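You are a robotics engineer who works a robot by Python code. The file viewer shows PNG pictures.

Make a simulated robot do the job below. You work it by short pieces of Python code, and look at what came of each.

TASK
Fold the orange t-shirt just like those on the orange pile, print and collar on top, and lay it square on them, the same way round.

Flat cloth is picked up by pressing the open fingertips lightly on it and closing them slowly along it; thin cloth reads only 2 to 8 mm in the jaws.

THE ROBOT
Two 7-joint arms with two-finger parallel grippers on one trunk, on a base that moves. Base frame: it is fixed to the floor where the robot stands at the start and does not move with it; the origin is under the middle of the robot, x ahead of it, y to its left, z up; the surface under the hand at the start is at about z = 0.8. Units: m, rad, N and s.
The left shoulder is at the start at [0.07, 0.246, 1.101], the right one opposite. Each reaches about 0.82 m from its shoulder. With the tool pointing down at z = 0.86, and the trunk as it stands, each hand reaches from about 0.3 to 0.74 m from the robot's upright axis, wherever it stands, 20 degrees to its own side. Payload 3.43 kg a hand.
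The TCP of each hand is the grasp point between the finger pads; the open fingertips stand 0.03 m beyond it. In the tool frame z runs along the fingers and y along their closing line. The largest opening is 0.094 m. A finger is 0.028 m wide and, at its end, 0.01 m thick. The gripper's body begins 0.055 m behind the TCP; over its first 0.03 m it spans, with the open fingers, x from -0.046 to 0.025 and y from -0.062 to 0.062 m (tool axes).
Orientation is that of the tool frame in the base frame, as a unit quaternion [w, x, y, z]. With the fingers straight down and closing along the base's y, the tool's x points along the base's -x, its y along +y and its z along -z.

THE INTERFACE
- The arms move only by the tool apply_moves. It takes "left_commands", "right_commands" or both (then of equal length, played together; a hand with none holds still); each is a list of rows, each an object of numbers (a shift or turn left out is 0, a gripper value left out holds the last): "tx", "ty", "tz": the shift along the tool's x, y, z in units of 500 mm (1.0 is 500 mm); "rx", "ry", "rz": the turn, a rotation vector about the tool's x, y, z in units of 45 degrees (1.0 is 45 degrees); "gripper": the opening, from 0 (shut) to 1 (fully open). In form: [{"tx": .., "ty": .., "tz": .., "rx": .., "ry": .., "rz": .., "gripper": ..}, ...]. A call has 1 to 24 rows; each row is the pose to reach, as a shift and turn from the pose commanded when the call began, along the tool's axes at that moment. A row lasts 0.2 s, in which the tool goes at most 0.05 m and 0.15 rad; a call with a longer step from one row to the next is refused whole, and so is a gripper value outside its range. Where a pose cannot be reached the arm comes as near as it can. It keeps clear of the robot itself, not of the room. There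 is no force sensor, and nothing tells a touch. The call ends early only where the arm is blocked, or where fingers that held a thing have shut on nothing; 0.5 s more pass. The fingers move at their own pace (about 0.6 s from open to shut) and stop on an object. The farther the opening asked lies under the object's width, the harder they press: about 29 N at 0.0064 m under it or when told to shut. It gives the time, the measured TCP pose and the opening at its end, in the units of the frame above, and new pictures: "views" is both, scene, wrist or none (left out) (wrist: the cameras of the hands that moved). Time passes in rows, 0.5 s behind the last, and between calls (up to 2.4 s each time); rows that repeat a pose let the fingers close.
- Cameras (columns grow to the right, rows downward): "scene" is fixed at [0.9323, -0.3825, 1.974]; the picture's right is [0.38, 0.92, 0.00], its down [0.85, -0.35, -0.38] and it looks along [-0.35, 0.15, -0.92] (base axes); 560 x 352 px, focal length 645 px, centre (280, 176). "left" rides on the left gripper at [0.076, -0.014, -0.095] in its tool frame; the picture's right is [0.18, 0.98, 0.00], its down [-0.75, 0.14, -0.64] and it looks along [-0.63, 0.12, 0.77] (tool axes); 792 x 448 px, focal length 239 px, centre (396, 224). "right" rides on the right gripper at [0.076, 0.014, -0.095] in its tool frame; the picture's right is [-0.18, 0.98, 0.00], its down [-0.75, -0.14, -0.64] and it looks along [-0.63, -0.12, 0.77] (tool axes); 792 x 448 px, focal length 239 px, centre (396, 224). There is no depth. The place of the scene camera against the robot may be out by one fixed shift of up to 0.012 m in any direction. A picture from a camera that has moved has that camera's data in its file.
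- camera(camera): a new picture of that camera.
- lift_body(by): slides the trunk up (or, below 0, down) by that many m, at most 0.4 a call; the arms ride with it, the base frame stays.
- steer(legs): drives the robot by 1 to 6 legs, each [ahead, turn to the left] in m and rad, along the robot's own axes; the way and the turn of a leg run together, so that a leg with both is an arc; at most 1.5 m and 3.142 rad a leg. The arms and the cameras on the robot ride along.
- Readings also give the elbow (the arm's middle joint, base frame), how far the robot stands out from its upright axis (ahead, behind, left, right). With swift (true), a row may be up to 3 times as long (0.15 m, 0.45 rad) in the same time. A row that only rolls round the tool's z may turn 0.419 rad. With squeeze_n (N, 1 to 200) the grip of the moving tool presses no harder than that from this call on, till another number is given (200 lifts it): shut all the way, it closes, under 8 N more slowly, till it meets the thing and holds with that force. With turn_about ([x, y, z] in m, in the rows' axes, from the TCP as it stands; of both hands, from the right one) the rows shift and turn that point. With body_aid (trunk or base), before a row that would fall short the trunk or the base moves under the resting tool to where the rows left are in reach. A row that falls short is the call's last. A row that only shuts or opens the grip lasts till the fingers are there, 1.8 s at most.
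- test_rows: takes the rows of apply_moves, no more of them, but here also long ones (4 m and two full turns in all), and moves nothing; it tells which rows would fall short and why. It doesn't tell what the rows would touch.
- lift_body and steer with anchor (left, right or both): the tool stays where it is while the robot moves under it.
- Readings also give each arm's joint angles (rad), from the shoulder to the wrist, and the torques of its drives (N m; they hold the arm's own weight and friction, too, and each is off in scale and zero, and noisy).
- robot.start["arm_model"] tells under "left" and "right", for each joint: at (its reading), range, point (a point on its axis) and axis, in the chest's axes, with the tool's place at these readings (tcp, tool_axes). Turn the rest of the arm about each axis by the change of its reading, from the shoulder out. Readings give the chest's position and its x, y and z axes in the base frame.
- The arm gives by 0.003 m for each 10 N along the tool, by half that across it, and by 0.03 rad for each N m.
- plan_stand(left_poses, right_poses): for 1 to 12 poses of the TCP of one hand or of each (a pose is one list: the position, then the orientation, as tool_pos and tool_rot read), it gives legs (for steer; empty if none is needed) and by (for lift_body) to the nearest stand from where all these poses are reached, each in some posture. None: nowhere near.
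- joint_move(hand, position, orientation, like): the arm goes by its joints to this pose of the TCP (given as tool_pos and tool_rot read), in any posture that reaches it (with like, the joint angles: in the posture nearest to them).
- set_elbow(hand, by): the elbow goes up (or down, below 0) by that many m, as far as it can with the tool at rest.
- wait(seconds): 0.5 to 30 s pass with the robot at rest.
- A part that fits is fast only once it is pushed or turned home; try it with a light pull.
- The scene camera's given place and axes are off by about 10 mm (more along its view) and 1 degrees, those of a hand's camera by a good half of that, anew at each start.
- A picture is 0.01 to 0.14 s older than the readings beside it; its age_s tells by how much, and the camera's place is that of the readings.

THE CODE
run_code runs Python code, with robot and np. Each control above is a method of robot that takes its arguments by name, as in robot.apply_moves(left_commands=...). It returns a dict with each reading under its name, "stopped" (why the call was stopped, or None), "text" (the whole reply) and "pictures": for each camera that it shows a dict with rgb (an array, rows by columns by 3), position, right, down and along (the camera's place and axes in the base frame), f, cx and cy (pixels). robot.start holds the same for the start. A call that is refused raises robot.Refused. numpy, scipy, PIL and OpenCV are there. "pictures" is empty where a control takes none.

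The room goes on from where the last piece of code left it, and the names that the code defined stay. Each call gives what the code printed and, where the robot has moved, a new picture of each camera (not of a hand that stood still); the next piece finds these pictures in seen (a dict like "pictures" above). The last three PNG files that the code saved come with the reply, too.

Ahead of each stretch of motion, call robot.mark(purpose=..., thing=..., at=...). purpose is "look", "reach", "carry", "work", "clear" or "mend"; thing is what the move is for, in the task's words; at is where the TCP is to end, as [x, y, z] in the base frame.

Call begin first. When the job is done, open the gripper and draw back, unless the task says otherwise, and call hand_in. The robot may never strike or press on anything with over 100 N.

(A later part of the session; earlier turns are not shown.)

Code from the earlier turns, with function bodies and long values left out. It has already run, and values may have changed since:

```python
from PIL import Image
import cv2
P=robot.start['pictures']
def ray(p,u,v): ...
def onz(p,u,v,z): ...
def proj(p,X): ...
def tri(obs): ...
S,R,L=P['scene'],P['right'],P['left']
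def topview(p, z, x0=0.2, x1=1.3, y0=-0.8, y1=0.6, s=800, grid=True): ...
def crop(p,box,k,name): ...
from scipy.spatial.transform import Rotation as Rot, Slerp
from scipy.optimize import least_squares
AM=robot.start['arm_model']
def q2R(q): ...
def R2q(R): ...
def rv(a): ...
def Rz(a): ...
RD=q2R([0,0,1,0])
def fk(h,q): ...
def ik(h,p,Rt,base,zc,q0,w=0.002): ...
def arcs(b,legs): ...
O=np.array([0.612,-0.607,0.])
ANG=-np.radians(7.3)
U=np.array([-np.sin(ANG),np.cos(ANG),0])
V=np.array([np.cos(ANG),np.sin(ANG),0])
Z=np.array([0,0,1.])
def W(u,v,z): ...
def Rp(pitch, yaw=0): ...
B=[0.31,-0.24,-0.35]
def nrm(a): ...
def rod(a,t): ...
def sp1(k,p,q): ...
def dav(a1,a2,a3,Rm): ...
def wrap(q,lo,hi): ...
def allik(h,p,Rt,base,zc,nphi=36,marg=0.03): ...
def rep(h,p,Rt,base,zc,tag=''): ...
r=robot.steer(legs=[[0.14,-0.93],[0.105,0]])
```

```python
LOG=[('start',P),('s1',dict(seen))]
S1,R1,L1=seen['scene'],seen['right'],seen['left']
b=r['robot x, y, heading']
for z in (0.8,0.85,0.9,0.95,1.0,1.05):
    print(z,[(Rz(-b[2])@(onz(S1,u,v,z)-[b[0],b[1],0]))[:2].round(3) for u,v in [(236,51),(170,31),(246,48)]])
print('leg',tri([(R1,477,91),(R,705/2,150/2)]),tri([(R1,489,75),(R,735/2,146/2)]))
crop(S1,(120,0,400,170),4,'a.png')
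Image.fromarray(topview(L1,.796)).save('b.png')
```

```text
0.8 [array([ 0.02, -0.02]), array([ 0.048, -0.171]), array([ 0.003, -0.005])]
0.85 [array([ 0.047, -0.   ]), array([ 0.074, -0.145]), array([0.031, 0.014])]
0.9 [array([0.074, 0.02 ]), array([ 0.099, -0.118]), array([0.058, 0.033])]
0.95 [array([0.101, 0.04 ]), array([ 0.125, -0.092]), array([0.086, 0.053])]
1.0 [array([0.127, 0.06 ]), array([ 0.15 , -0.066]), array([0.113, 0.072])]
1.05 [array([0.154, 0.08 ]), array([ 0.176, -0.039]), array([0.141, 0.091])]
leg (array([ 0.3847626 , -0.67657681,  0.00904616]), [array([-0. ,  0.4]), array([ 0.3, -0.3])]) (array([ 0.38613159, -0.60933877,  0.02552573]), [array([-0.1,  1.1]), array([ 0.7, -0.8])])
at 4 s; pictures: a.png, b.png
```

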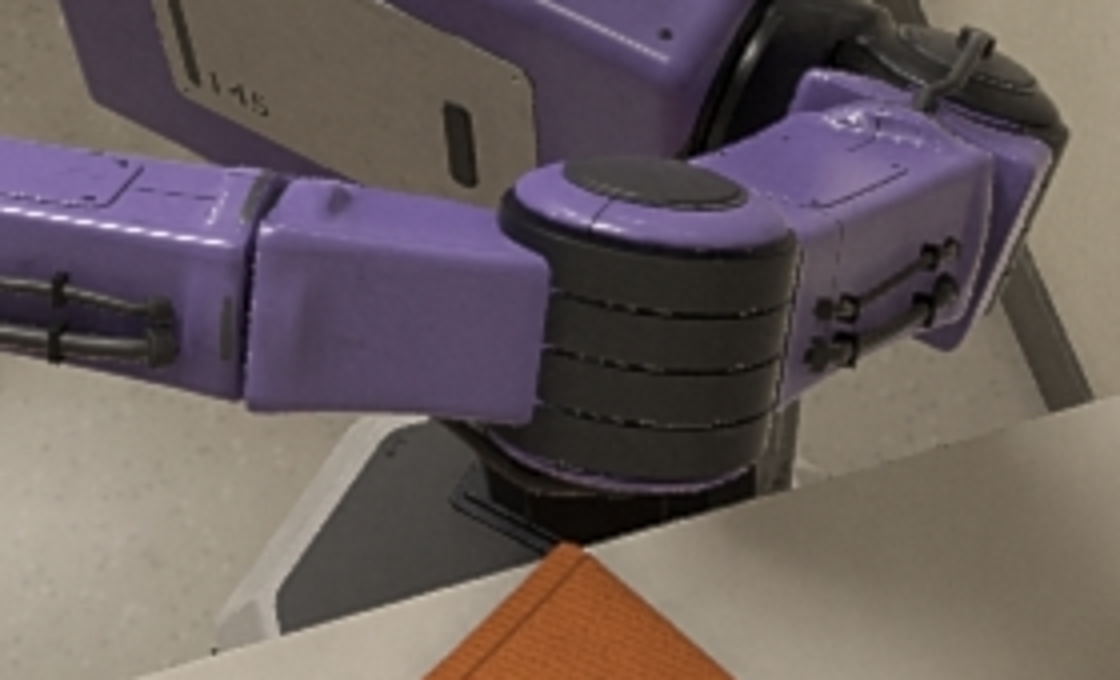

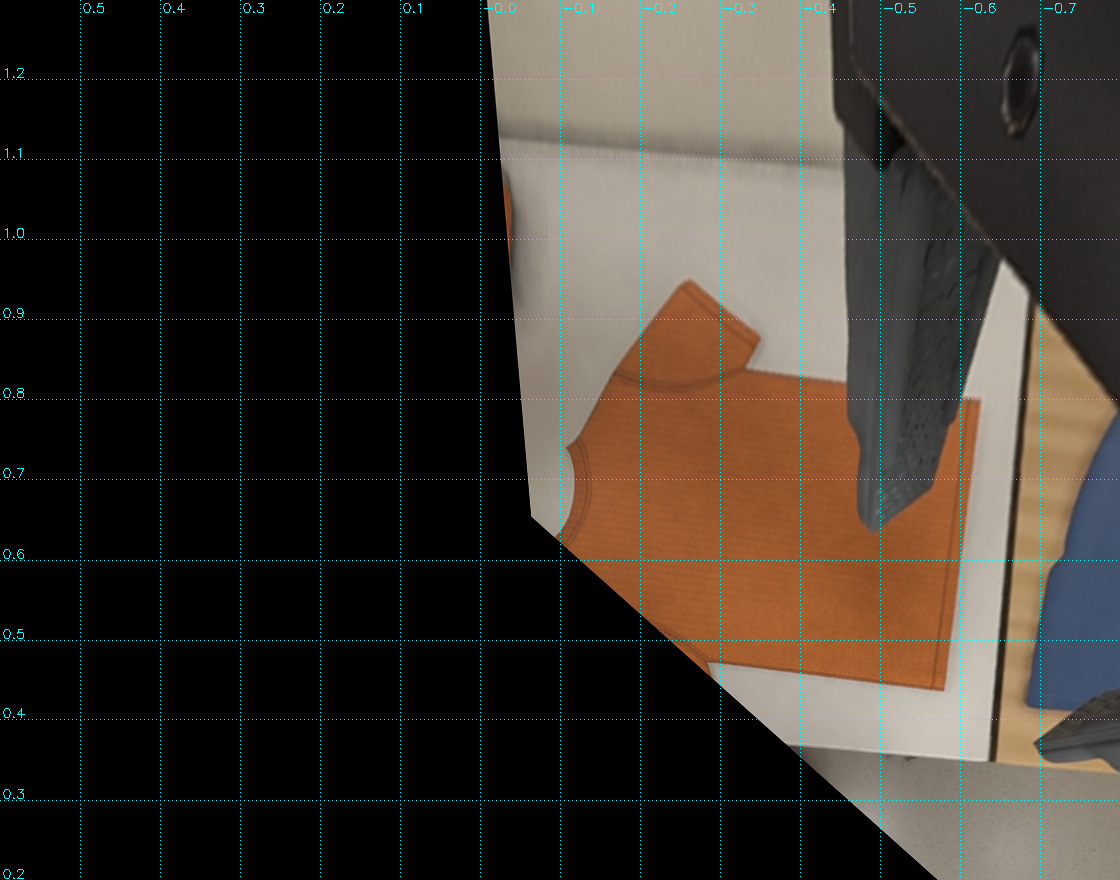

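```python
print(arcs(b,[[0.16,0.565]]))
r=robot.steer(legs=[[0.16,0.565]])
print(r['text'])
```

```text
[array([ 0.309, -0.236, -0.349])]
time: 6.5
left_tool_pos: [0.6866, -0.4459, 1.1293]
left_tool_rot: [-0.001, 0.173, 0.985, -0.001]
left_gripper_width: 0.0941
left_joint angles: [2.314, 0.075, 1.358, 1.386, 1.695, 1.937, -2.536]
left_joint torques: [13.07, 4.32, 5.02, -6.07, 0.09, -0.14, -0.01]
left_elbow: [0.668, -0.111, 1.293]
right_tool_pos: [0.4676, -0.8059, 1.0738]
right_tool_rot: [0.0, 0.172, 0.985, 0.0]
right_gripper_width: 0.0941
right_joint angles: [2.77, -0.258, -1.0, 1.993, 0.892, -1.417, -0.738]
right_joint torques: [9.09, -3.8, -3.46, -6.38, -0.07, 0.02, 0.06]
right_elbow: [0.426, -0.487, 1.362]
trunk travel left (down, up): [-0.681, 0.159]
robot x, y, heading: [0.3169, -0.2403, -0.341]
stands out: [0.48, 0.27, 0.31, 0.54]
chest position: [0.3163, -0.2386, 1.1006]
chest axes: [[0.9407, -0.3392, -0.0011], [0.3392, 0.9407, -0.0003], [0.0011, -0.0001, 1.0]]
at 7 s; pictures: scene, right, left
```

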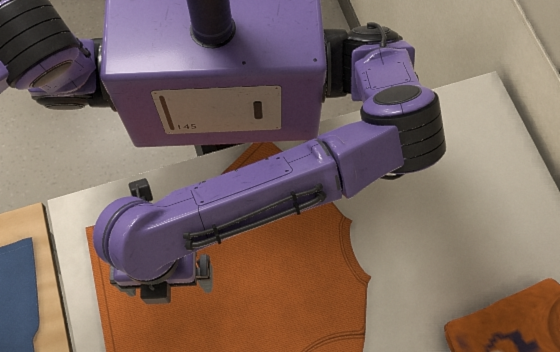

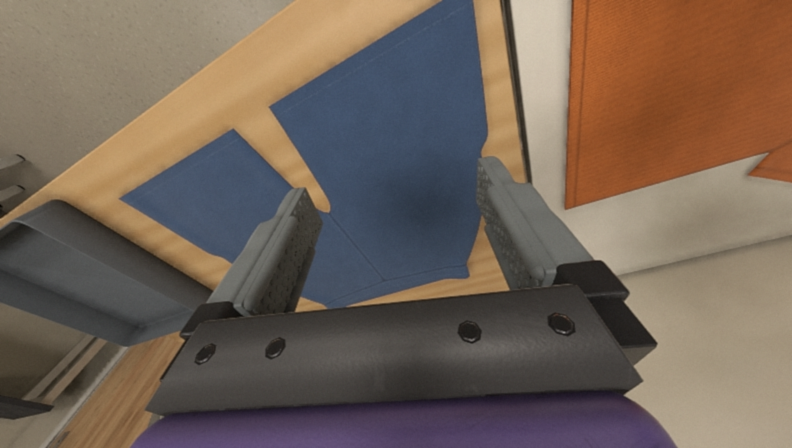

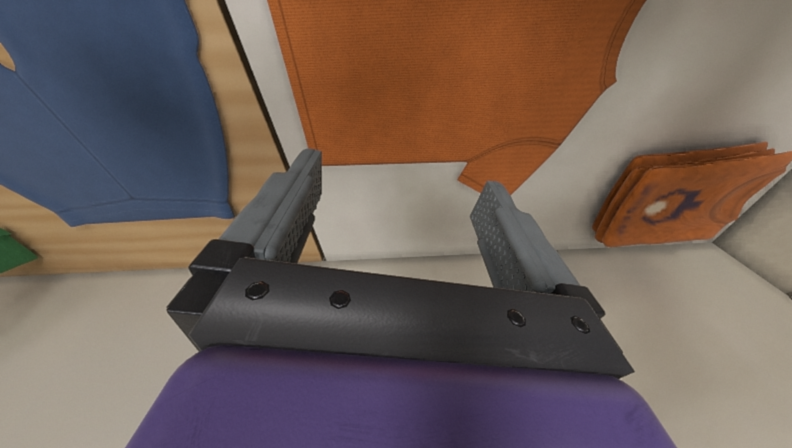

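```python
LOG.append(('s2',dict(seen)))
S2,R2,L2=seen['scene'],seen['right'],seen['left']
crop(L2,(580,130,792,260),6,'a.png')
Image.fromarray(np.hstack([topview(p,.852,.8,1.15,-.12,.26,1500) for p in (L2,S2,R)])).save('b.png')
Image.fromarray(np.hstack([topview(p,.796,.3,1.15,-.7,0,1000) for p in (L2,R2)])).save('c.png')
```

```text
at 7 s; pictures: a.png, b.png, c.png
```

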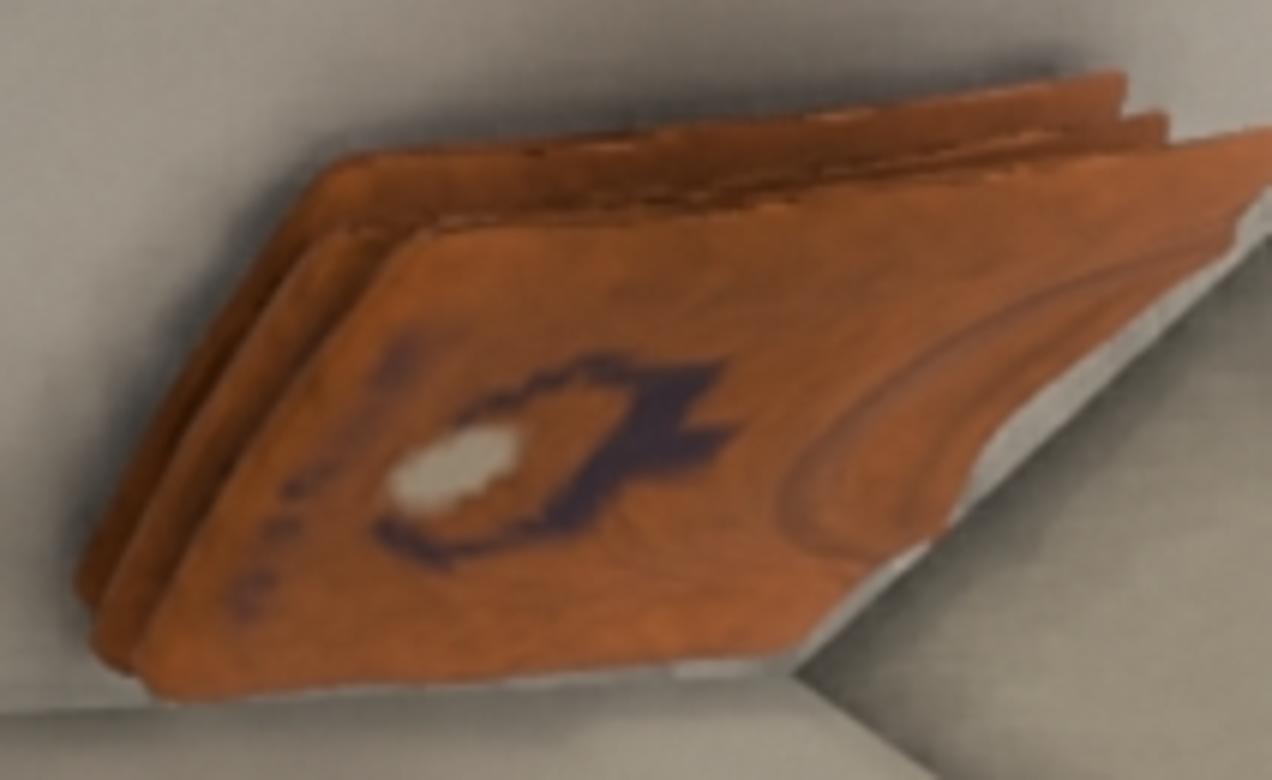

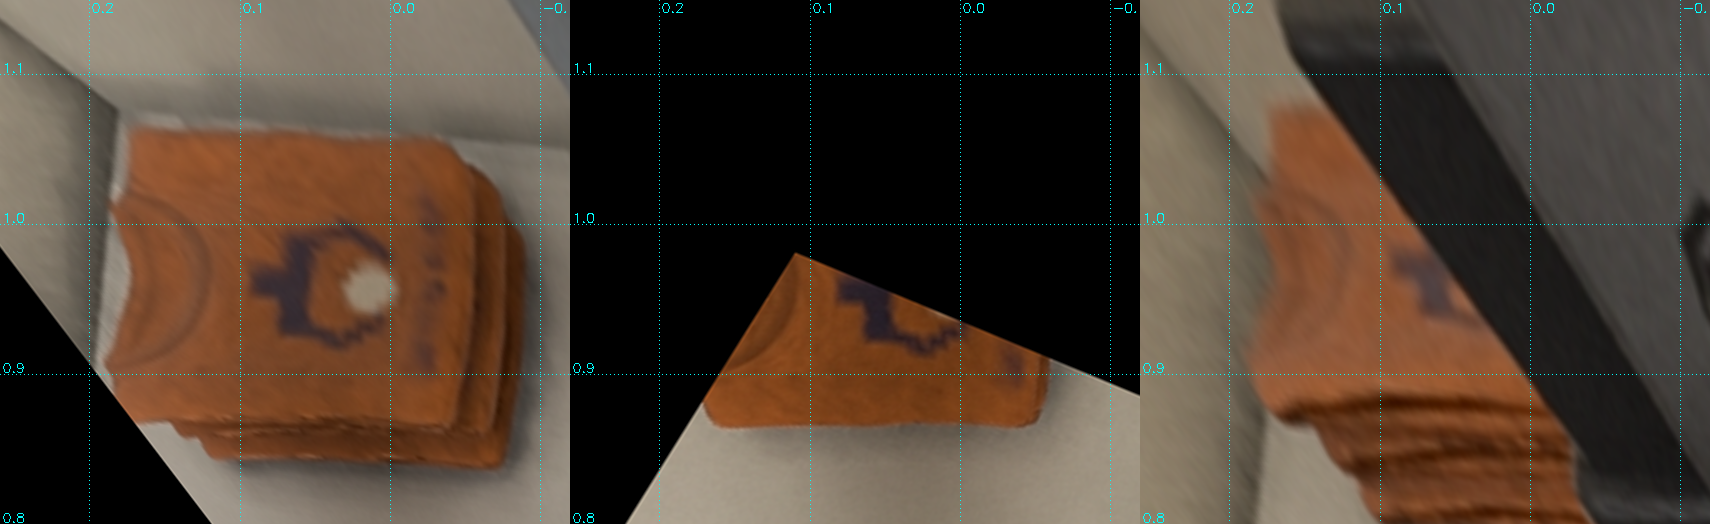

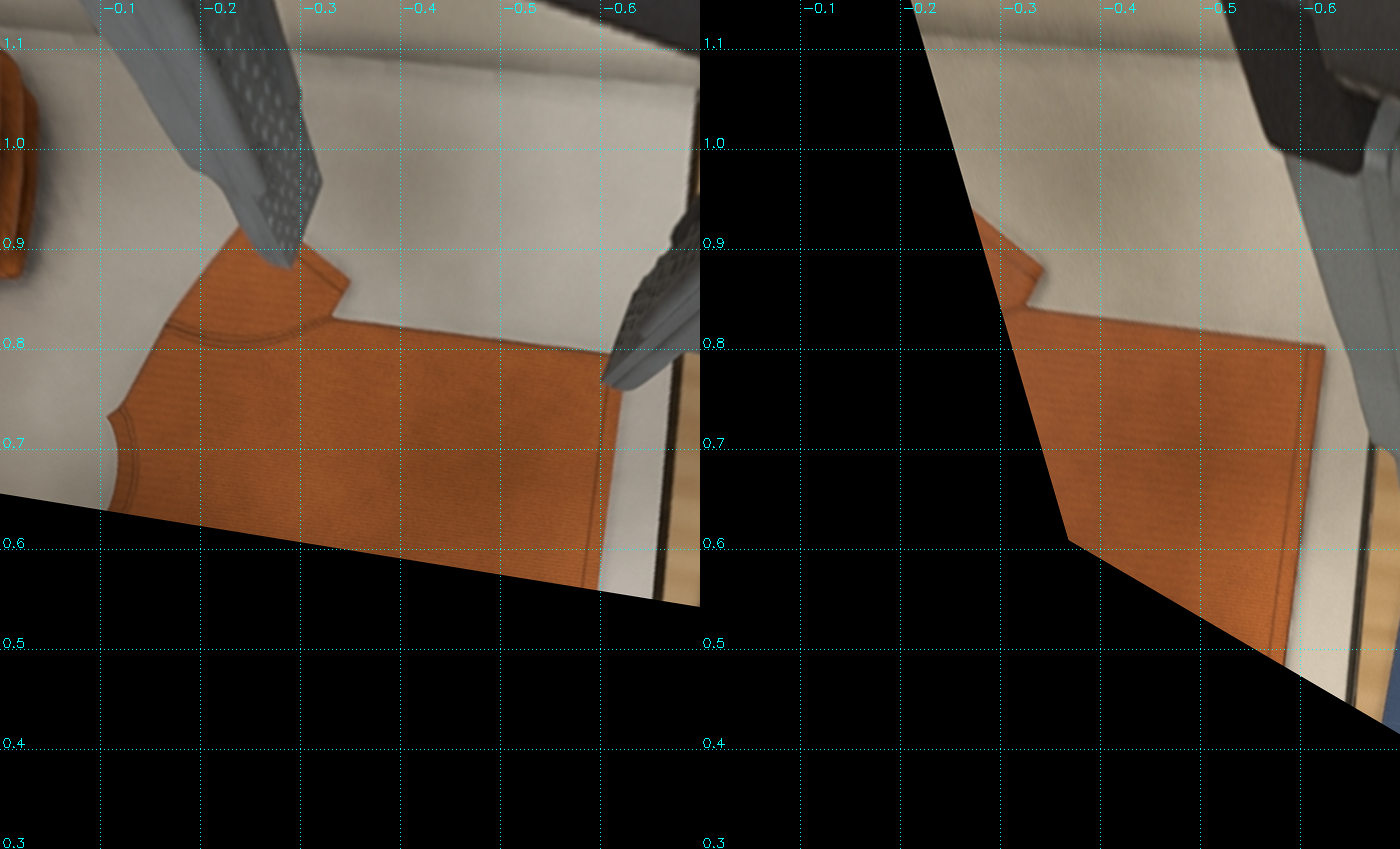

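```python
O=np.array([0.617,-0.603,0.])
ZT=0.795
def uv(p): d=np.asarray(p,float)[:2]-O[:2]; return np.array([d@U[:2],d@V[:2]])
for n,p in dict(tip=(0.948,-0.26),cuff=(0.873,-0.348),pit=(0.836,-0.33),hemF=(0.80,-0.624)).items(): print(n,uv(p).round(3))
CMD={}
def sync(r,hands=('left','right')):
    for h in hands: CMD[h]=(np.array(r[h+'_tool_pos'],float),q2R(r[h+'_tool_rot']))
sync(r)
def Ro(yaw,tu=0,tv=0):
    # yaw (deg) from default in shirt frame; fingers lean by tu toward +U and tv toward +V (deg)
    t=np.radians(tu)*U+np.radians(tv)*V
    return rv(np.cross(-Z,t))@Rz(ANG+np.radians(yaw))@RD
def tip2tcp(p,Rt): return np.asarray(p,float)-0.03*Rt[:,2]
def mkrows(h,poses):
    p0,R0=CMD[h];rows=[]
    for p,Rt,g in poses:
        t=R0.T@(np.asarray(p)-p0)/0.5;a=Rot.from_matrix(R0.T@Rt).as_rotvec()/(np.pi/4)
        d=dict(tx=float(t[0]),ty=float(t[1]),tz=float(t[2]),rx=float(a[0]),ry=float(a[1]),rz=float(a[2]))
        if g is not None: d['gripper']=float(np.clip(g/0.094,0,1))
        rows.append(d)
    return rows
def ease(s,k=0.6): return (1-k)*s+k*(3*s*s-2*s**3)
def bez(pts,s):
    pts=[np.asarray(p,float) for p in pts]
    while len(pts)>1: pts=[a*(1-s)+b*s for a,b in zip(pts[:-1],pts[1:])]
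    return pts[0]
def path(h,ctrl,Rt,n,g0=None,g1=None,start=None,k=0.6):
    p0,R0=start if start is not None else CMD[h]
    a=Rot.from_matrix(Rt@R0.T).as_rotvec();out=[]
    for i in range(1,n+1):
        s=ease(i/n,k);out.append((bez([p0]+list(ctrl),s),rv(a*s)@R0,None if g1 is None else (g1 if g0 is None else g0+(g1-g0)*min(1,s*1.3))))
    return out
def steps(h,poses):
    ps=[CMD[h][0]]+[p[0] for p in poses];Rs=[CMD[h][1]]+[p[1] for p in poses]
    return round(max(np.linalg.norm(a-b) for a,b in zip(ps[:-1],ps[1:])),3),round(max(Rot.from_matrix(a.T@b).magnitude() for a,b in zip(Rs[:-1],Rs[1:])),3)
def test(**kw):
    for h,p in kw.items(): print(h,len(p),'max step',steps(h,p))
    t=robot.test_rows(**{h+'_commands':mkrows(h,p) for h,p in kw.items()});print(t['text'])
def show(r):
    print('t',r['time'],'stopped',r['stopped'],'base',r['robot x, y, heading'],'chest z',r['chest position'][2])
    for h in('left','right'):
        e=np.array(r[h+'_tool_pos'])-CMD[h][0];ea=Rot.from_matrix(q2R(r[h+'_tool_rot'])@CMD[h][1].T).as_rotvec()
        print(h,r[h+'_tool_pos'],'err mm',(e*1000).round(1),'rad',ea.round(3),'w',r[h+'_gripper_width'],'\n   q',r[h+'_joint angles'],'tau',r[h+'_joint torques'],'elbow',r[h+'_elbow'])
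def go(opts={},**kw):
    global r
    r=robot.apply_moves(**{h+'_commands':mkrows(h,p) for h,p in kw.items()},**opts)
    if r['stopped']: print(r['text']);sync(r,kw.keys())
    else:
        for h,p in kw.items(): CMD[h]=(np.array(p[-1][0]),p[-1][1])
    show(r);return r
WL,WR=0.042,0.038
RL=Ro(90);RR=Ro(45)
pl=tip2tcp(W(0.378,0.283-0.013-WL/2,ZT+0.04),RL)
dd=(0.013+WR/2)/np.sqrt(2)
pr=tip2tcp(W(dd,0.183-dd,ZT+0.04),RR)
print(pl,pr)
PL=path('left',[pl+[0,0,0.16],pl],RL,18,0.094,WL);PR=path('right',[pr+[0,0,0.14],pr],RR,18,0.094,WR)
test(left=PL,right=PR)
```

```text
tip [0.382 0.285]
cuff [0.285 0.222]
pit [0.299 0.183]
hemF [0.002 0.184]
[ 0.91201214 -0.25970299  0.865     ] [ 0.77894782 -0.60093367  0.865     ]
left 18 max step (np.float64(0.032), 0.129)
right 18 max step (np.float64(0.038), 0.072)
every row is in reach
at 7 s; pictures: scene
```

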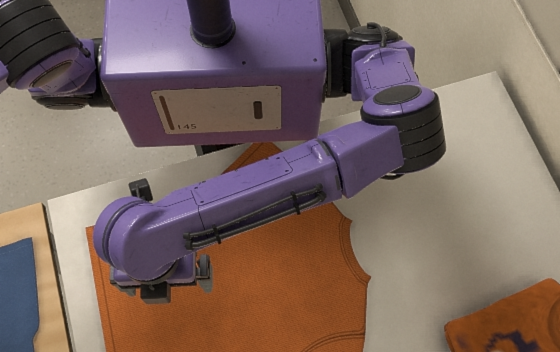

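```python
robot.mark(purpose='reach',thing='far sleeve and hem corner of the orange t-shirt',at=[0.912,-0.26,0.825])
r=go(left=PL,right=PR)
```

```text
t 10.7 stopped None base [0.3169, -0.2403, -0.341] chest z 1.1003
left [0.9111, -0.2593, 0.8657] err mm [-0.9  0.4  0.7] rad [ 0.     0.003 -0.001] w 0.042 
   q [1.873, 0.574, 1.011, 1.468, 1.466, 1.449, -1.004] tau [17.03, 0.64, 6.32, -2.52, -0.05, -0.15, 0.02] elbow [0.746, 0.013, 1.162]
right [0.778, -0.6005, 0.865] err mm [-0.9  0.4 -0. ] rad [-0.001 -0.003  0.   ] w 0.0381 
   q [2.311, -0.187, 0.0, 1.522, 0.421, -0.916, -0.75] tau [16.99, 1.83, -1.11, -5.81, 0.04, 0.02, 0.06] elbow [0.532, -0.521, 1.27]
at 11 s; pictures: scene, right, left
```

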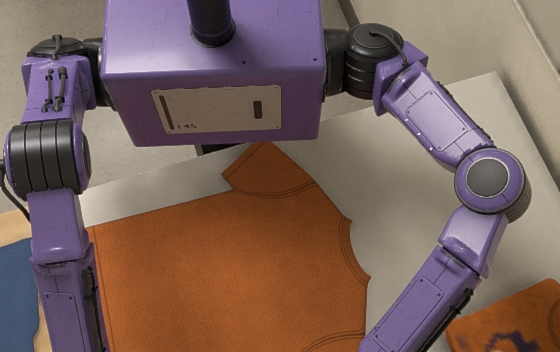

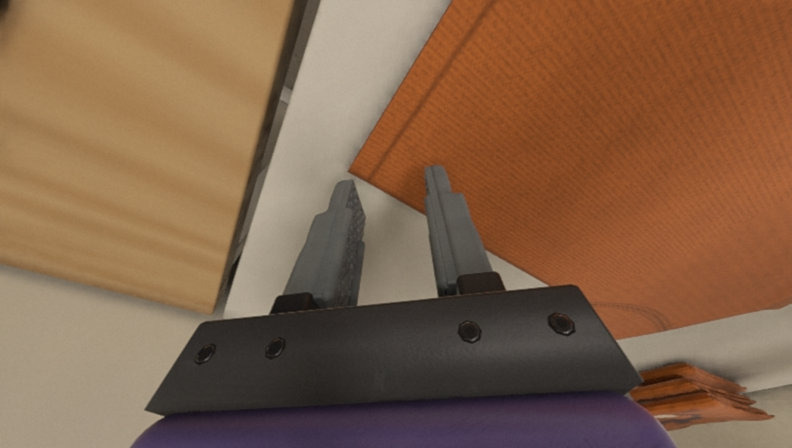

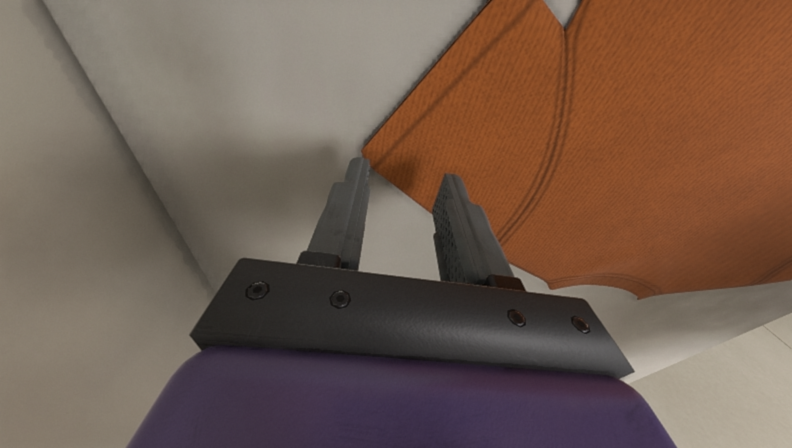

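```python
LOG.append(('s3',dict(seen)))
from scipy.ndimage import map_coordinates, gaussian_filter
CAL={k:np.zeros(6) for k in('scene','left','right')}
def cal(p,name,c=None):
    c=CAL[name] if c is None else c
    M=np.c_[p['right'],p['down'],p['along']];Uo,_,Vt=np.linalg.svd(M);M=Uo@Vt;M2=M@rv(c[3:6])
    q=dict(p);q['position']=np.array(p['position'])+M@c[:3];q['right'],q['down'],q['along']=M2.T;return q
def orange(rgb):
    f=rgb.astype(float);return (f[...,0]-f[...,2])/(f.sum(-1)+20)
poly=np.array([W(*a,0)[:2] for a in [(0,-.182),(0,.183),(.299,.183),(.285,.222),(.382,.285),(.454,.153),(.503,.057),(.503,-.057),(.452,-.153),(.380,-.284),(.279,-.219),(.295,-.183)]])
EDG=[(0,1),(1,2),(2,3),(3,4),(4,5),(7,8),(8,9),(9,10),(10,11),(11,0),(5,6)]
views=[(n,s[n]) for t,s in LOG for n in s if not(n=='scene' and t!='start')]
def collect(poly,z0,win):
    obs=[]
    for vi,(n,p) in enumerate(views):
        pc=cal(p,n);f=p['rgb'].astype(float);o=gaussian_filter(f[...,0]-f[...,2],0.6);br=gaussian_filter(f[...,2],0.6);oo=gaussian_filter(orange(p['rgb']),.6)
        for ei,(a,b_) in enumerate(EDG):
            A=np.r_[poly[a],z0];Bb=np.r_[poly[b_],z0];Ln=np.linalg.norm(A-Bb)
            for s in np.linspace(.12,.88 if (a,b_) not in[(5,6),(7,8)] else .8,max(4,int(Ln/0.012))):
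                if (a,b_)==(7,8): s=s+.08
                X=A+(Bb-A)*s
                if (X-pc['position'])@pc['along']<.05: continue
                c=proj(pc,X);t=nrm(proj(pc,X+(Bb-A)*.01)-c);nn=np.array([-t[1],t[0]])
                if not(12<c[0]<o.shape[1]-12 and 12<c[1]<o.shape[0]-12): continue
                ks=np.arange(-win,win+.01,.25);xy=c[None]+ks[:,None]*nn
                g=lambda im:map_coordinates(im,[xy[:,1]-.5,xy[:,0]-.5],order=1)
                pr_,bb,o2=g(o),g(br),g(oo)
                if pr_[0]>pr_[-1]: pr_,bb,xy,o2=pr_[::-1],bb[::-1],xy[::-1],o2[::-1]
                if o2[-1]<.28 or o2[0]>.12 or o2[0]<.015 or bb[0]<85: continue
                mid=(pr_[:4].mean()+pr_[-4:].mean())/2;i=np.argmax(pr_>mid)
                if i<4 or i>len(ks)-4: continue
                fr=(mid-pr_[i-1])/(pr_[i]-pr_[i-1]);obs.append((vi,ei,*(xy[i-1]+(xy[i]-xy[i-1])*fr)))
    return np.array(obs)
names=['scene','left','right'];z0=.797
def res(x,obs):
    pl_=x[:24].reshape(12,2);z=x[24];cs={n:x[25+6*i:31+6*i] for i,n in enumerate(names)};bo=x[43:].reshape(-1,3);out=[]
    for vi,(n,p) in enumerate(views):
        ob=obs[obs[:,0]==vi]
        if not len(ob): continue
        pc=cal(p,n,cs[n]);E=np.array(EDG)[ob[:,1].astype(int)]
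        A=np.c_[pl_[E[:,0]],np.full(len(E),z)]-pc['position']-bo[vi];Bb=np.c_[pl_[E[:,1]],np.full(len(E),z)]-pc['position']-bo[vi]
        N=np.cross(A,Bb)@np.c_[pc['right'],pc['down'],pc['along']]
        out.append((N[:,0]*(ob[:,2]-pc['cx'])+N[:,1]*(ob[:,3]-pc['cy'])+N[:,2]*pc['f'])/np.hypot(N[:,0],N[:,1])/0.6)
    for n in names: out.append(cs[n]/(np.r_[[.01]*3,[.017]*3]*(1 if n=='scene' else .5)))
    out.append(bo.ravel()/.0007);out.append((pl_-poly).ravel()/.02)
    return np.concatenate(out)
x=np.r_[poly.ravel(),z0,np.zeros(18),np.zeros(3*len(views))]
for win in(10,6,5):
    obs=collect(x[:24].reshape(12,2),x[24],win)
    s=least_squares(res,x,args=(obs,),loss='soft_l1');x=s.x
    for i,n in enumerate(names): CAL[n]=x[25+6*i:31+6*i].copy()
    print(len(obs),'rms px',np.sqrt(np.mean(s.fun[:len(obs)]**2))*.6,'z',x[24])
cov=np.linalg.inv(s.jac.T@s.jac);print('sd z',np.sqrt(cov[24,24]))
for n in names: print(n,CAL[n].round(4))
POLY=x[:24].reshape(12,2);print(np.c_[POLY,[uv(p) for p in POLY]].round(4));print(np.bincount(obs[:,0].astype(int)))
def overlay(n,p,pts,box=None,k=3,lines=()):
    im=cv2.resize(p['rgb'],None,fx=k,fy=k,interpolation=cv2.INTER_CUBIC);pc=cal(p,n)
    for X in pts: c=proj(pc,X)*k;cv2.circle(im,(int(c[0]),int(c[1])),2,(0,255,0),-1)
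    for ln,col in lines: cv2.polylines(im,[(proj(pc,np.array(ln))*k).astype(np.int32)],False,col,1)
    if box: im=im[box[1]*k:box[3]*k,box[0]*k:box[2]*k]
    return im
def tips(h,w,dz=0):
    p=np.array(r[h+'_tool_pos']);Rt=q2R(r[h+'_tool_rot'])
    return [[p+Rt@[a,s*(w/2+b_),0.03]+[0,0,dz] for a,b_ in[(-.014,0),(.014,0),(.014,.01),(-.014,.01),(-.014,0)]] for s in(1,-1)]
ims=[]
for h,w in(('left',WL),('right',WR)):
    ims.append(overlay(h,seen[h],[np.r_[a,x[24]] for a in POLY],(300,100,500,260),4,[(t,(0,255,255)) for t in tips(h,w)]+[(t,(255,0,255)) for t in tips(h,w,x[24]-(r[h+'_tool_pos'][2]-.03))]))
Image.fromarray(np.hstack(ims)).save('a.png')
```

```text
594 rms px 0.19017297172784572 z 0.8053735947120518
614 rms px 0.15523950402725636 z 0.8052995534103417
611 rms px 0.15774025303407344 z 0.8053448005092905
sd z 0.004042313666768683
scene [ 0.0003 -0.0025 -0.019   0.0026 -0.0009  0.0031]
left [-0.0061  0.0008 -0.0013 -0.0086  0.006  -0.0034]
right [ 0.0017 -0.0026  0.0037 -0.0065  0.0035 -0.0012]
[[ 0.4344 -0.5837 -0.0041 -0.1836]
 [ 0.7932 -0.628  -0.0025  0.178 ]
 [ 0.8293 -0.337   0.2909  0.1768]
 [ 0.8697 -0.355   0.2781  0.2191]
 [ 0.9449 -0.2627  0.3792  0.282 ]
 [ 0.8371 -0.1813  0.4463  0.1647]
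 [ 0.7313 -0.1246  0.4891  0.0525]
 [ 0.6269 -0.1084  0.4918 -0.0531]
 [ 0.4989 -0.14    0.4443 -0.176 ]
 [ 0.3795 -0.1927  0.3768 -0.2878]
 [ 0.4306 -0.3023  0.2746 -0.2231]
 [ 0.4703 -0.2899  0.292  -0.1853]]
[ 82  94 115  44  95  59  68  30  24]
at 11 s; pictures: a.png
```

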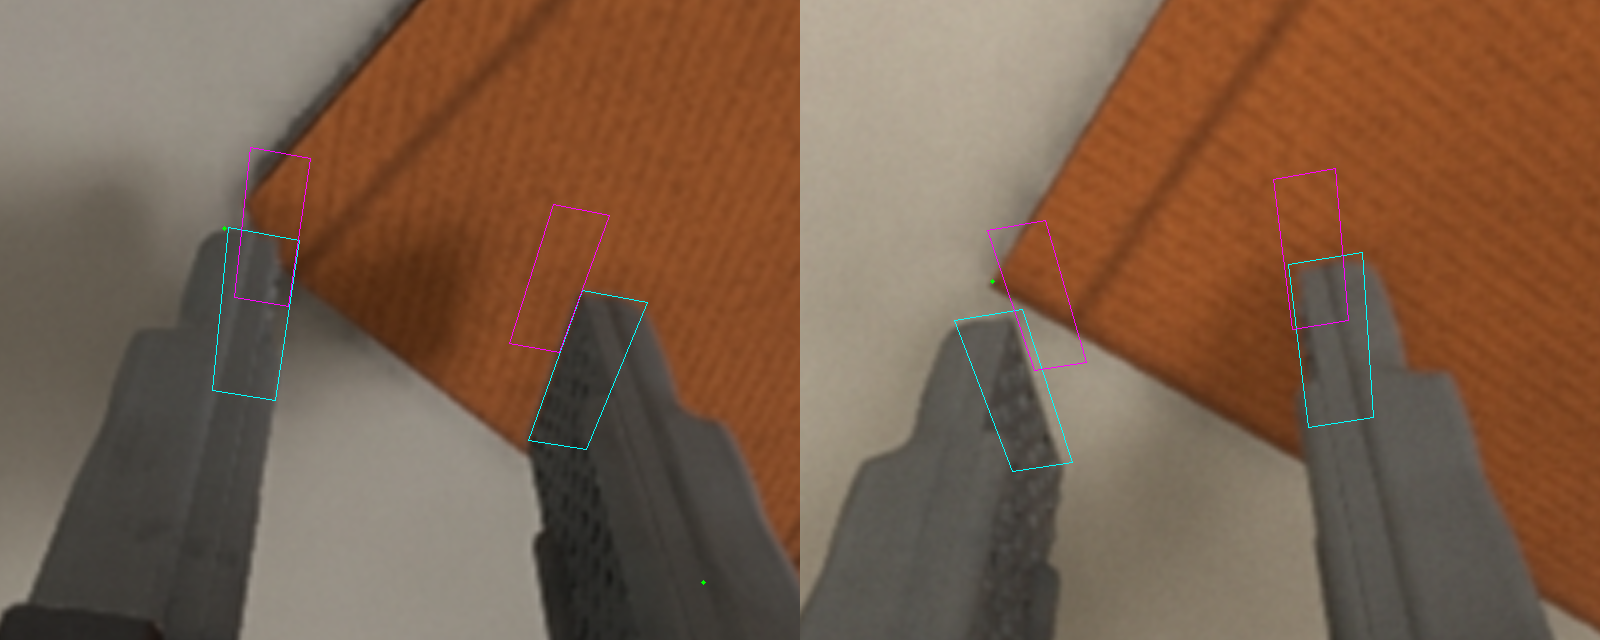

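```python
FT=[('left',P['left'],robot.start,[(-.047,322,151.5),(.047,487,181.5)]),('right',P['right'],robot.start,[(-.047,305.5,188.5),(.047,478.5,159.5)]),
    ('left',seen['left'],r,[(-.021,369.5,159.0),(.021,444.5,172.8)]),('right',seen['right'],r,[(-.019,353,178.7),(.019,424,166.5)])]
def res2(x,obs):
    out=[res(x,obs)]
    for n,p,rr,l in FT:
        pc=cal(p,n,x[25+6*names.index(n):31+6*names.index(n)])
        for y_,u_,v_ in l: out.append((proj(pc,np.array(rr[n+'_tool_pos'])+q2R(rr[n+'_tool_rot'])@[.0135,y_,.0295])-[u_,v_])/1.0)
    return np.concatenate(out)
s=least_squares(res2,x,args=(obs,),loss='soft_l1');x=s.x
for i,n in enumerate(names): CAL[n]=x[25+6*i:31+6*i].copy();print(n,CAL[n].round(4))
cov=np.linalg.inv(s.jac.T@s.jac);print('z',x[24],'sd z',np.sqrt(cov[24,24]),s.fun[-16:].round(1))
POLY=x[:24].reshape(12,2);print(np.c_[POLY,[uv(p) for p in POLY]].round(4))
ims=[]
for h,w in(('left',WL),('right',WR)):
    ims.append(overlay(h,seen[h],[np.r_[a,x[24]] for a in POLY],(300,100,500,260),4,[(t,(0,255,255)) for t in tips(h,w)]+[(t,(255,0,255)) for t in tips(h,w,x[24]-(r[h+'_tool_pos'][2]-.03))]))
Image.fromarray(np.hstack(ims)).save('a.png')
```

```text
scene [-0.0009 -0.0006 -0.0161  0.0024  0.0008  0.0009]
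left [-0.0049  0.0001  0.0029 -0.006   0.0068 -0.005 ]
right [ 0.0018 -0.0039  0.0082 -0.0052  0.0057 -0.0028]
z 0.8008074479124797 sd z 0.0010320300515469505 [-0.  -0.4 -0.3 -0.6  0.7 -2.  -0.6 -1.   2.2  2.3  0.4  1.7  0.6  1.
 -1.3  1.9]
[[ 0.436  -0.5835 -0.0037 -0.182 ]
 [ 0.7946 -0.6268 -0.0011  0.1792]
 [ 0.8299 -0.3362  0.2916  0.1772]
 [ 0.8704 -0.3531  0.28    0.2196]
 [ 0.9451 -0.2609  0.381   0.282 ]
 [ 0.8369 -0.1794  0.4481  0.1643]
 [ 0.7317 -0.1234  0.4903  0.0529]
 [ 0.6267 -0.1075  0.4927 -0.0533]
 [ 0.4996 -0.1391  0.4453 -0.1754]
 [ 0.3802 -0.1921  0.3775 -0.2871]
 [ 0.4317 -0.3017  0.2753 -0.2221]
 [ 0.4713 -0.2893  0.2927 -0.1844]]
at 11 s; pictures: a.png
```

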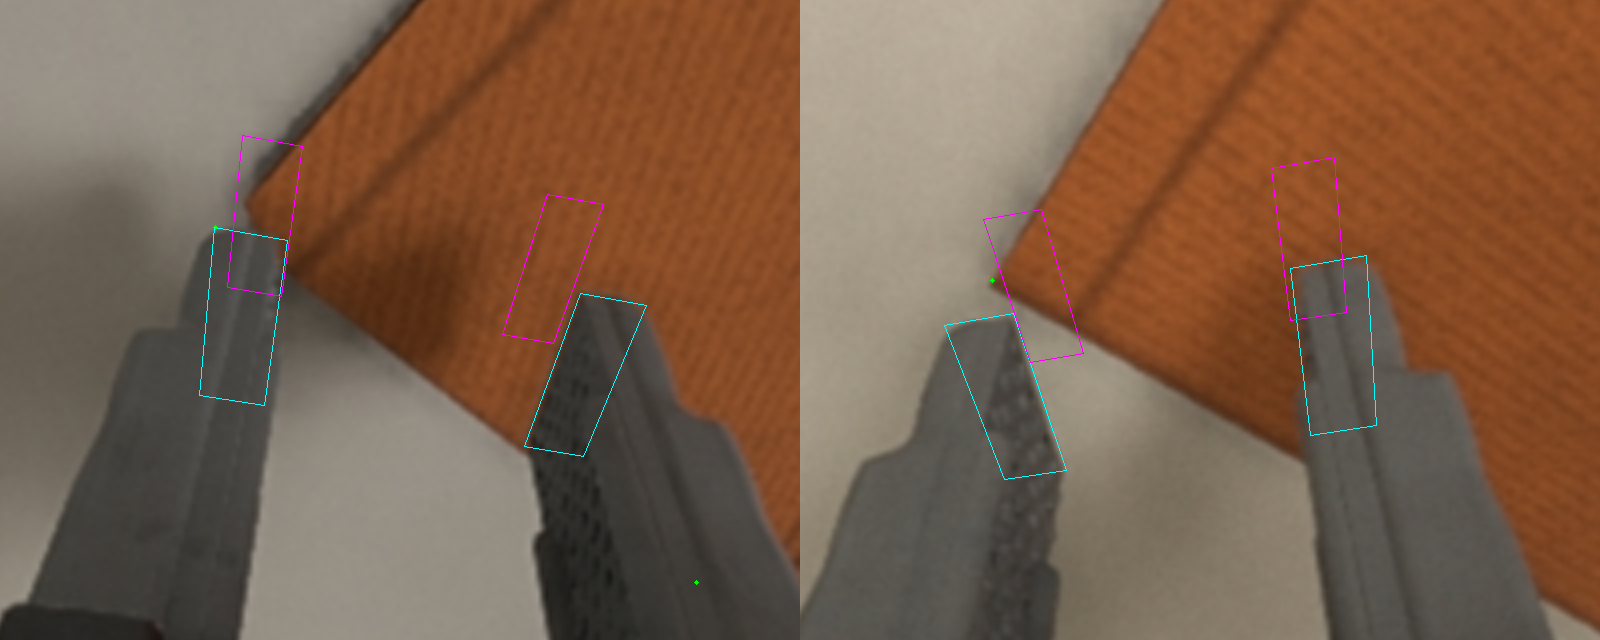

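```python
pl=CMD['left'][0]-0.004*V;pl[2]=0.828
pr=CMD['right'][0]+0.002*RR[:,1];pr[2]=0.828
r=go(left=path('left',[pl],RL,4,k=1),right=path('right',[pr],RR,4,k=1))
```

```text
t 12.1 stopped None base [0.3169, -0.2403, -0.341] chest z 1.1006
left [0.9071, -0.2584, 0.8321] err mm [-0.9  0.8  4.1] rad [-0.002 -0.001 -0.004] w 0.042 
   q [1.808, 0.569, 1.004, 1.464, 1.447, 1.377, -0.962] tau [14.51, 0.65, 4.98, -1.02, 0.17, -0.05, 0.01] elbow [0.749, 0.01, 1.146]
right [0.7769, -0.5991, 0.8324] err mm [-0.8  0.3  4.4] rad [-0.001 -0.004  0.   ] w 0.0381 
   q [2.232, -0.19, -0.003, 1.504, 0.4, -0.843, -0.768] tau [13.05, 1.44, -0.43, -3.6, 0.03, 0.09, 0.08] elbow [0.544, -0.525, 1.252]
at 12 s; pictures: scene, right, left
```

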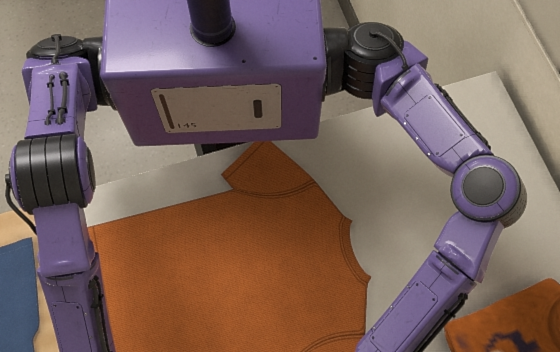

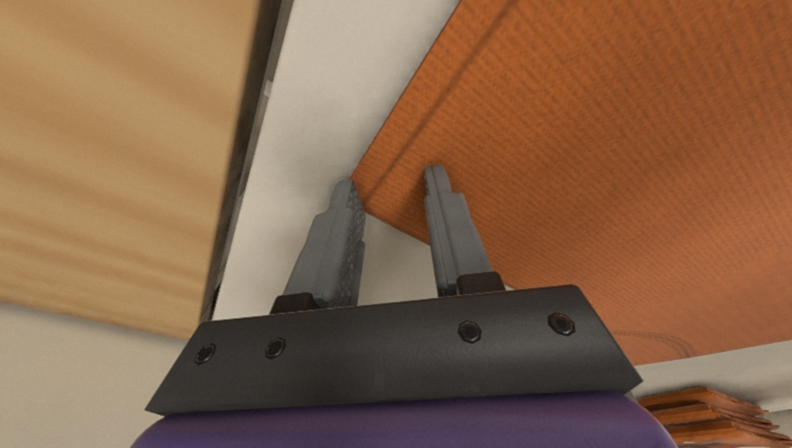

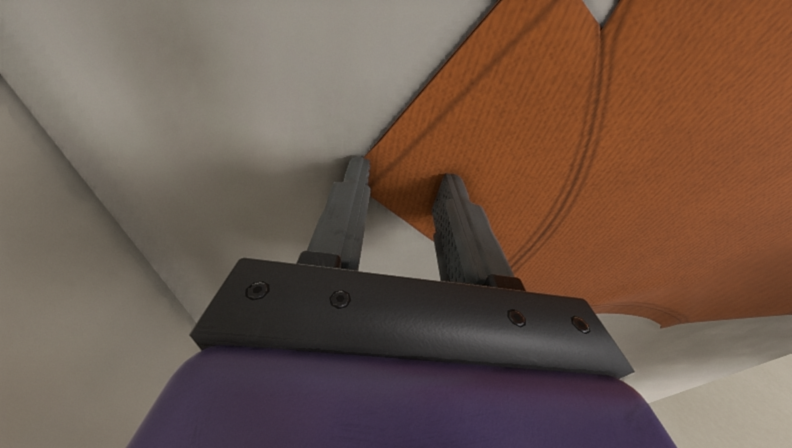

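```python
ZT=0.800
def pinch(h,w,din,n=6,z=None,wend=0.004):
    p0,R0=CMD[h];out=[]
    for i in range(1,n+1):
        s=i/n;wi=w+(wend-w)*s;p=p0+din*(w-wi)/2
        if z is not None: p[2]=z
        out.append((p,R0,wi if i<n else 0.))
    return out+[out[-1]]
r=go(left=pinch('left',WL,-V,z=0.8295),right=pinch('right',WR,RR[:,1],z=0.8295))
ims=[cv2.resize(seen[h]['rgb'][80:280,280:520],None,fx=3,fy=3,interpolation=cv2.INTER_CUBIC) for h in('left','right')]
Image.fromarray(np.hstack(ims)).save('a.png')
```

```text
t 15.0 stopped None base [0.3169, -0.2403, -0.341] chest z 1.1004
left [0.8883, -0.256, 0.8323] err mm [-0.9  0.8  2.8] rad [-0.    -0.006 -0.001] w 0.0042 
   q [1.833, 0.604, 0.995, 1.562, 1.419, 1.363, -0.89] tau [14.63, 0.62, 5.33, -1.46, 0.23, 0.0, -0.02] elbow [0.747, 0.021, 1.15]
right [0.7671, -0.5869, 0.8326] err mm [-0.2 -1.   3.1] rad [-0.002 -0.007 -0.002] w 0.0022 
   q [2.271, -0.208, 0.016, 1.571, 0.398, -0.803, -0.768] tau [13.12, 2.19, 0.2, -3.35, 0.18, -0.15, 0.01] elbow [0.54, -0.517, 1.26]
at 15 s; pictures: scene, right, left, a.png
```

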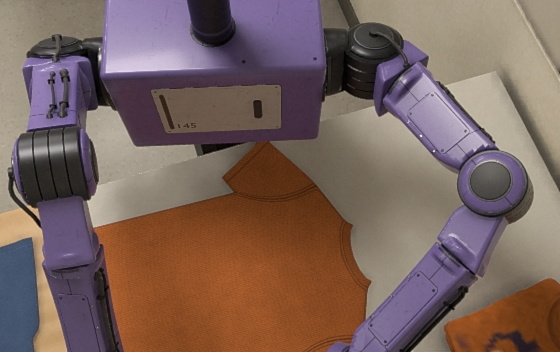

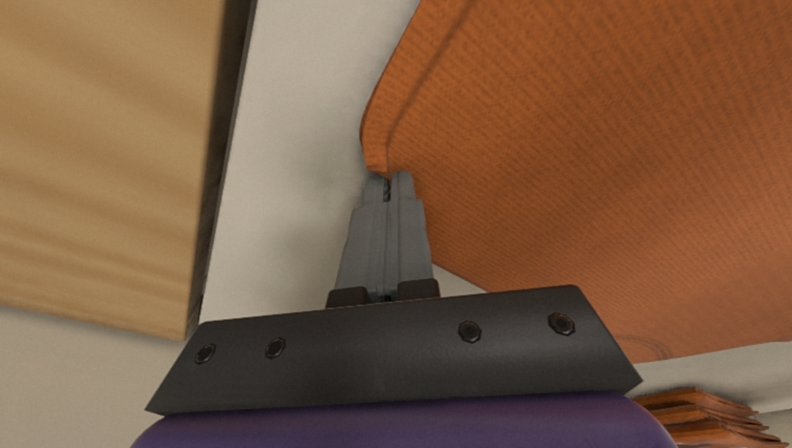

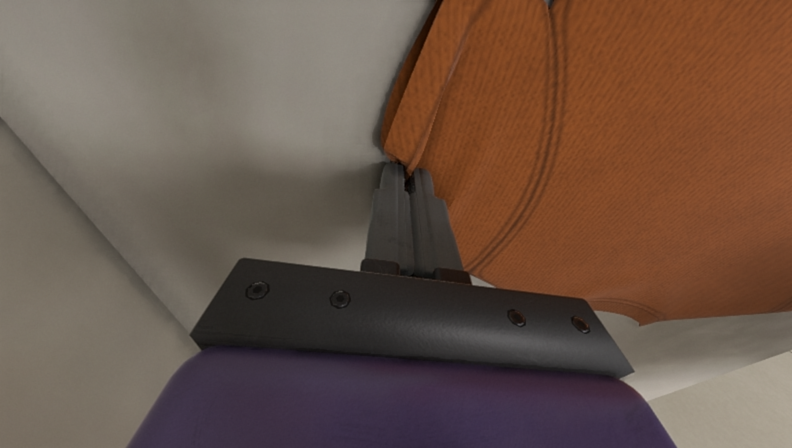

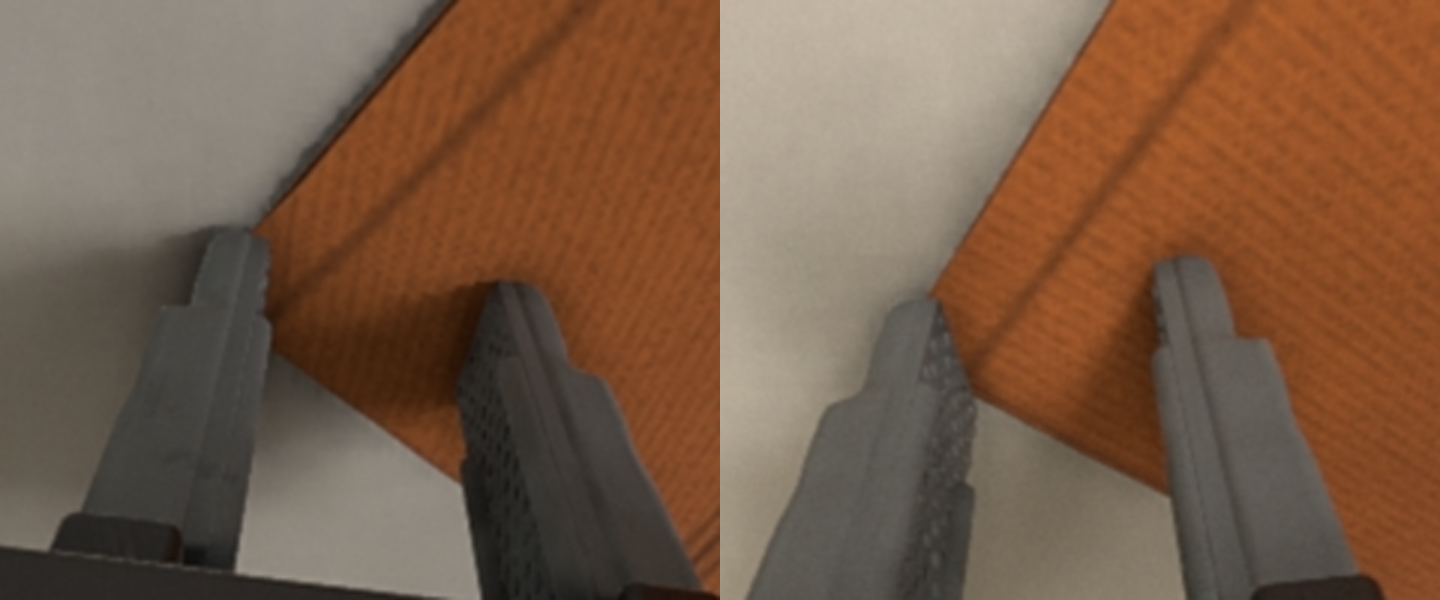

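```python
LOG.append(('s4',dict(seen)))
def zoom(name='a.png',box=(280,80,520,280),k=3,pics=None):
    pics=pics or seen
    Image.fromarray(np.hstack([cv2.resize(pics[h]['rgb'][box[1]:box[3],box[0]:box[2]],None,fx=k,fy=k,interpolation=cv2.INTER_CUBIC) for h in('left','right')])).save(name)
def shirtview(n,p,z=0.802,u0=-.08,u1=.58,v0=-.32,v1=.32,s=1200,outline=True):
    H=int((v1-v0)*s);Wd=int((u1-u0)*s);vs=v1-(np.arange(H)+.5)/s;us=u1-(np.arange(Wd)+.5)/s
    X=O+vs[:,None,None]*V+us[None,:,None]*U+Z*z;pc=cal(p,n)
    m=proj(pc,X).astype(np.float32);m[((X-pc['position'])@pc['along'])<=0]=-10
    im=cv2.remap(p['rgb'],m[...,0]-.5,m[...,1]-.5,cv2.INTER_CUBIC)
    for v in np.arange(np.ceil(v0*20)/20,v1,.05):
        rr=int((v1-v)*s);im[rr:rr+1,::6]=(0,255,255);cv2.putText(im,f'{v:.2f}',(2,rr-2),0,.4,(0,255,255),1)
    for u in np.arange(np.ceil(u0*20)/20,u1,.05):
        c=int((u1-u)*s);im[::6,c:c+1]=(0,255,255);cv2.putText(im,f'{u:.2f}',(c+2,12),0,.4,(0,255,255),1)
    if outline:
        q=np.array([uv(a) for a in POLY]);cv2.polylines(im,[np.c_[(u1-q[:,0])*s,(v1-q[:,1])*s].astype(np.int32)],True,(255,255,255),1)
    return im
zoom(box=(300,60,500,260),k=4)
Image.fromarray(shirtview('scene',seen['scene'])).save('b.png')
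Image.fromarray(np.hstack([shirtview(h,seen[h]) for h in('left','right')])).save('c.png')
```

```text
at 15 s; pictures: a.png, b.png, c.png
```

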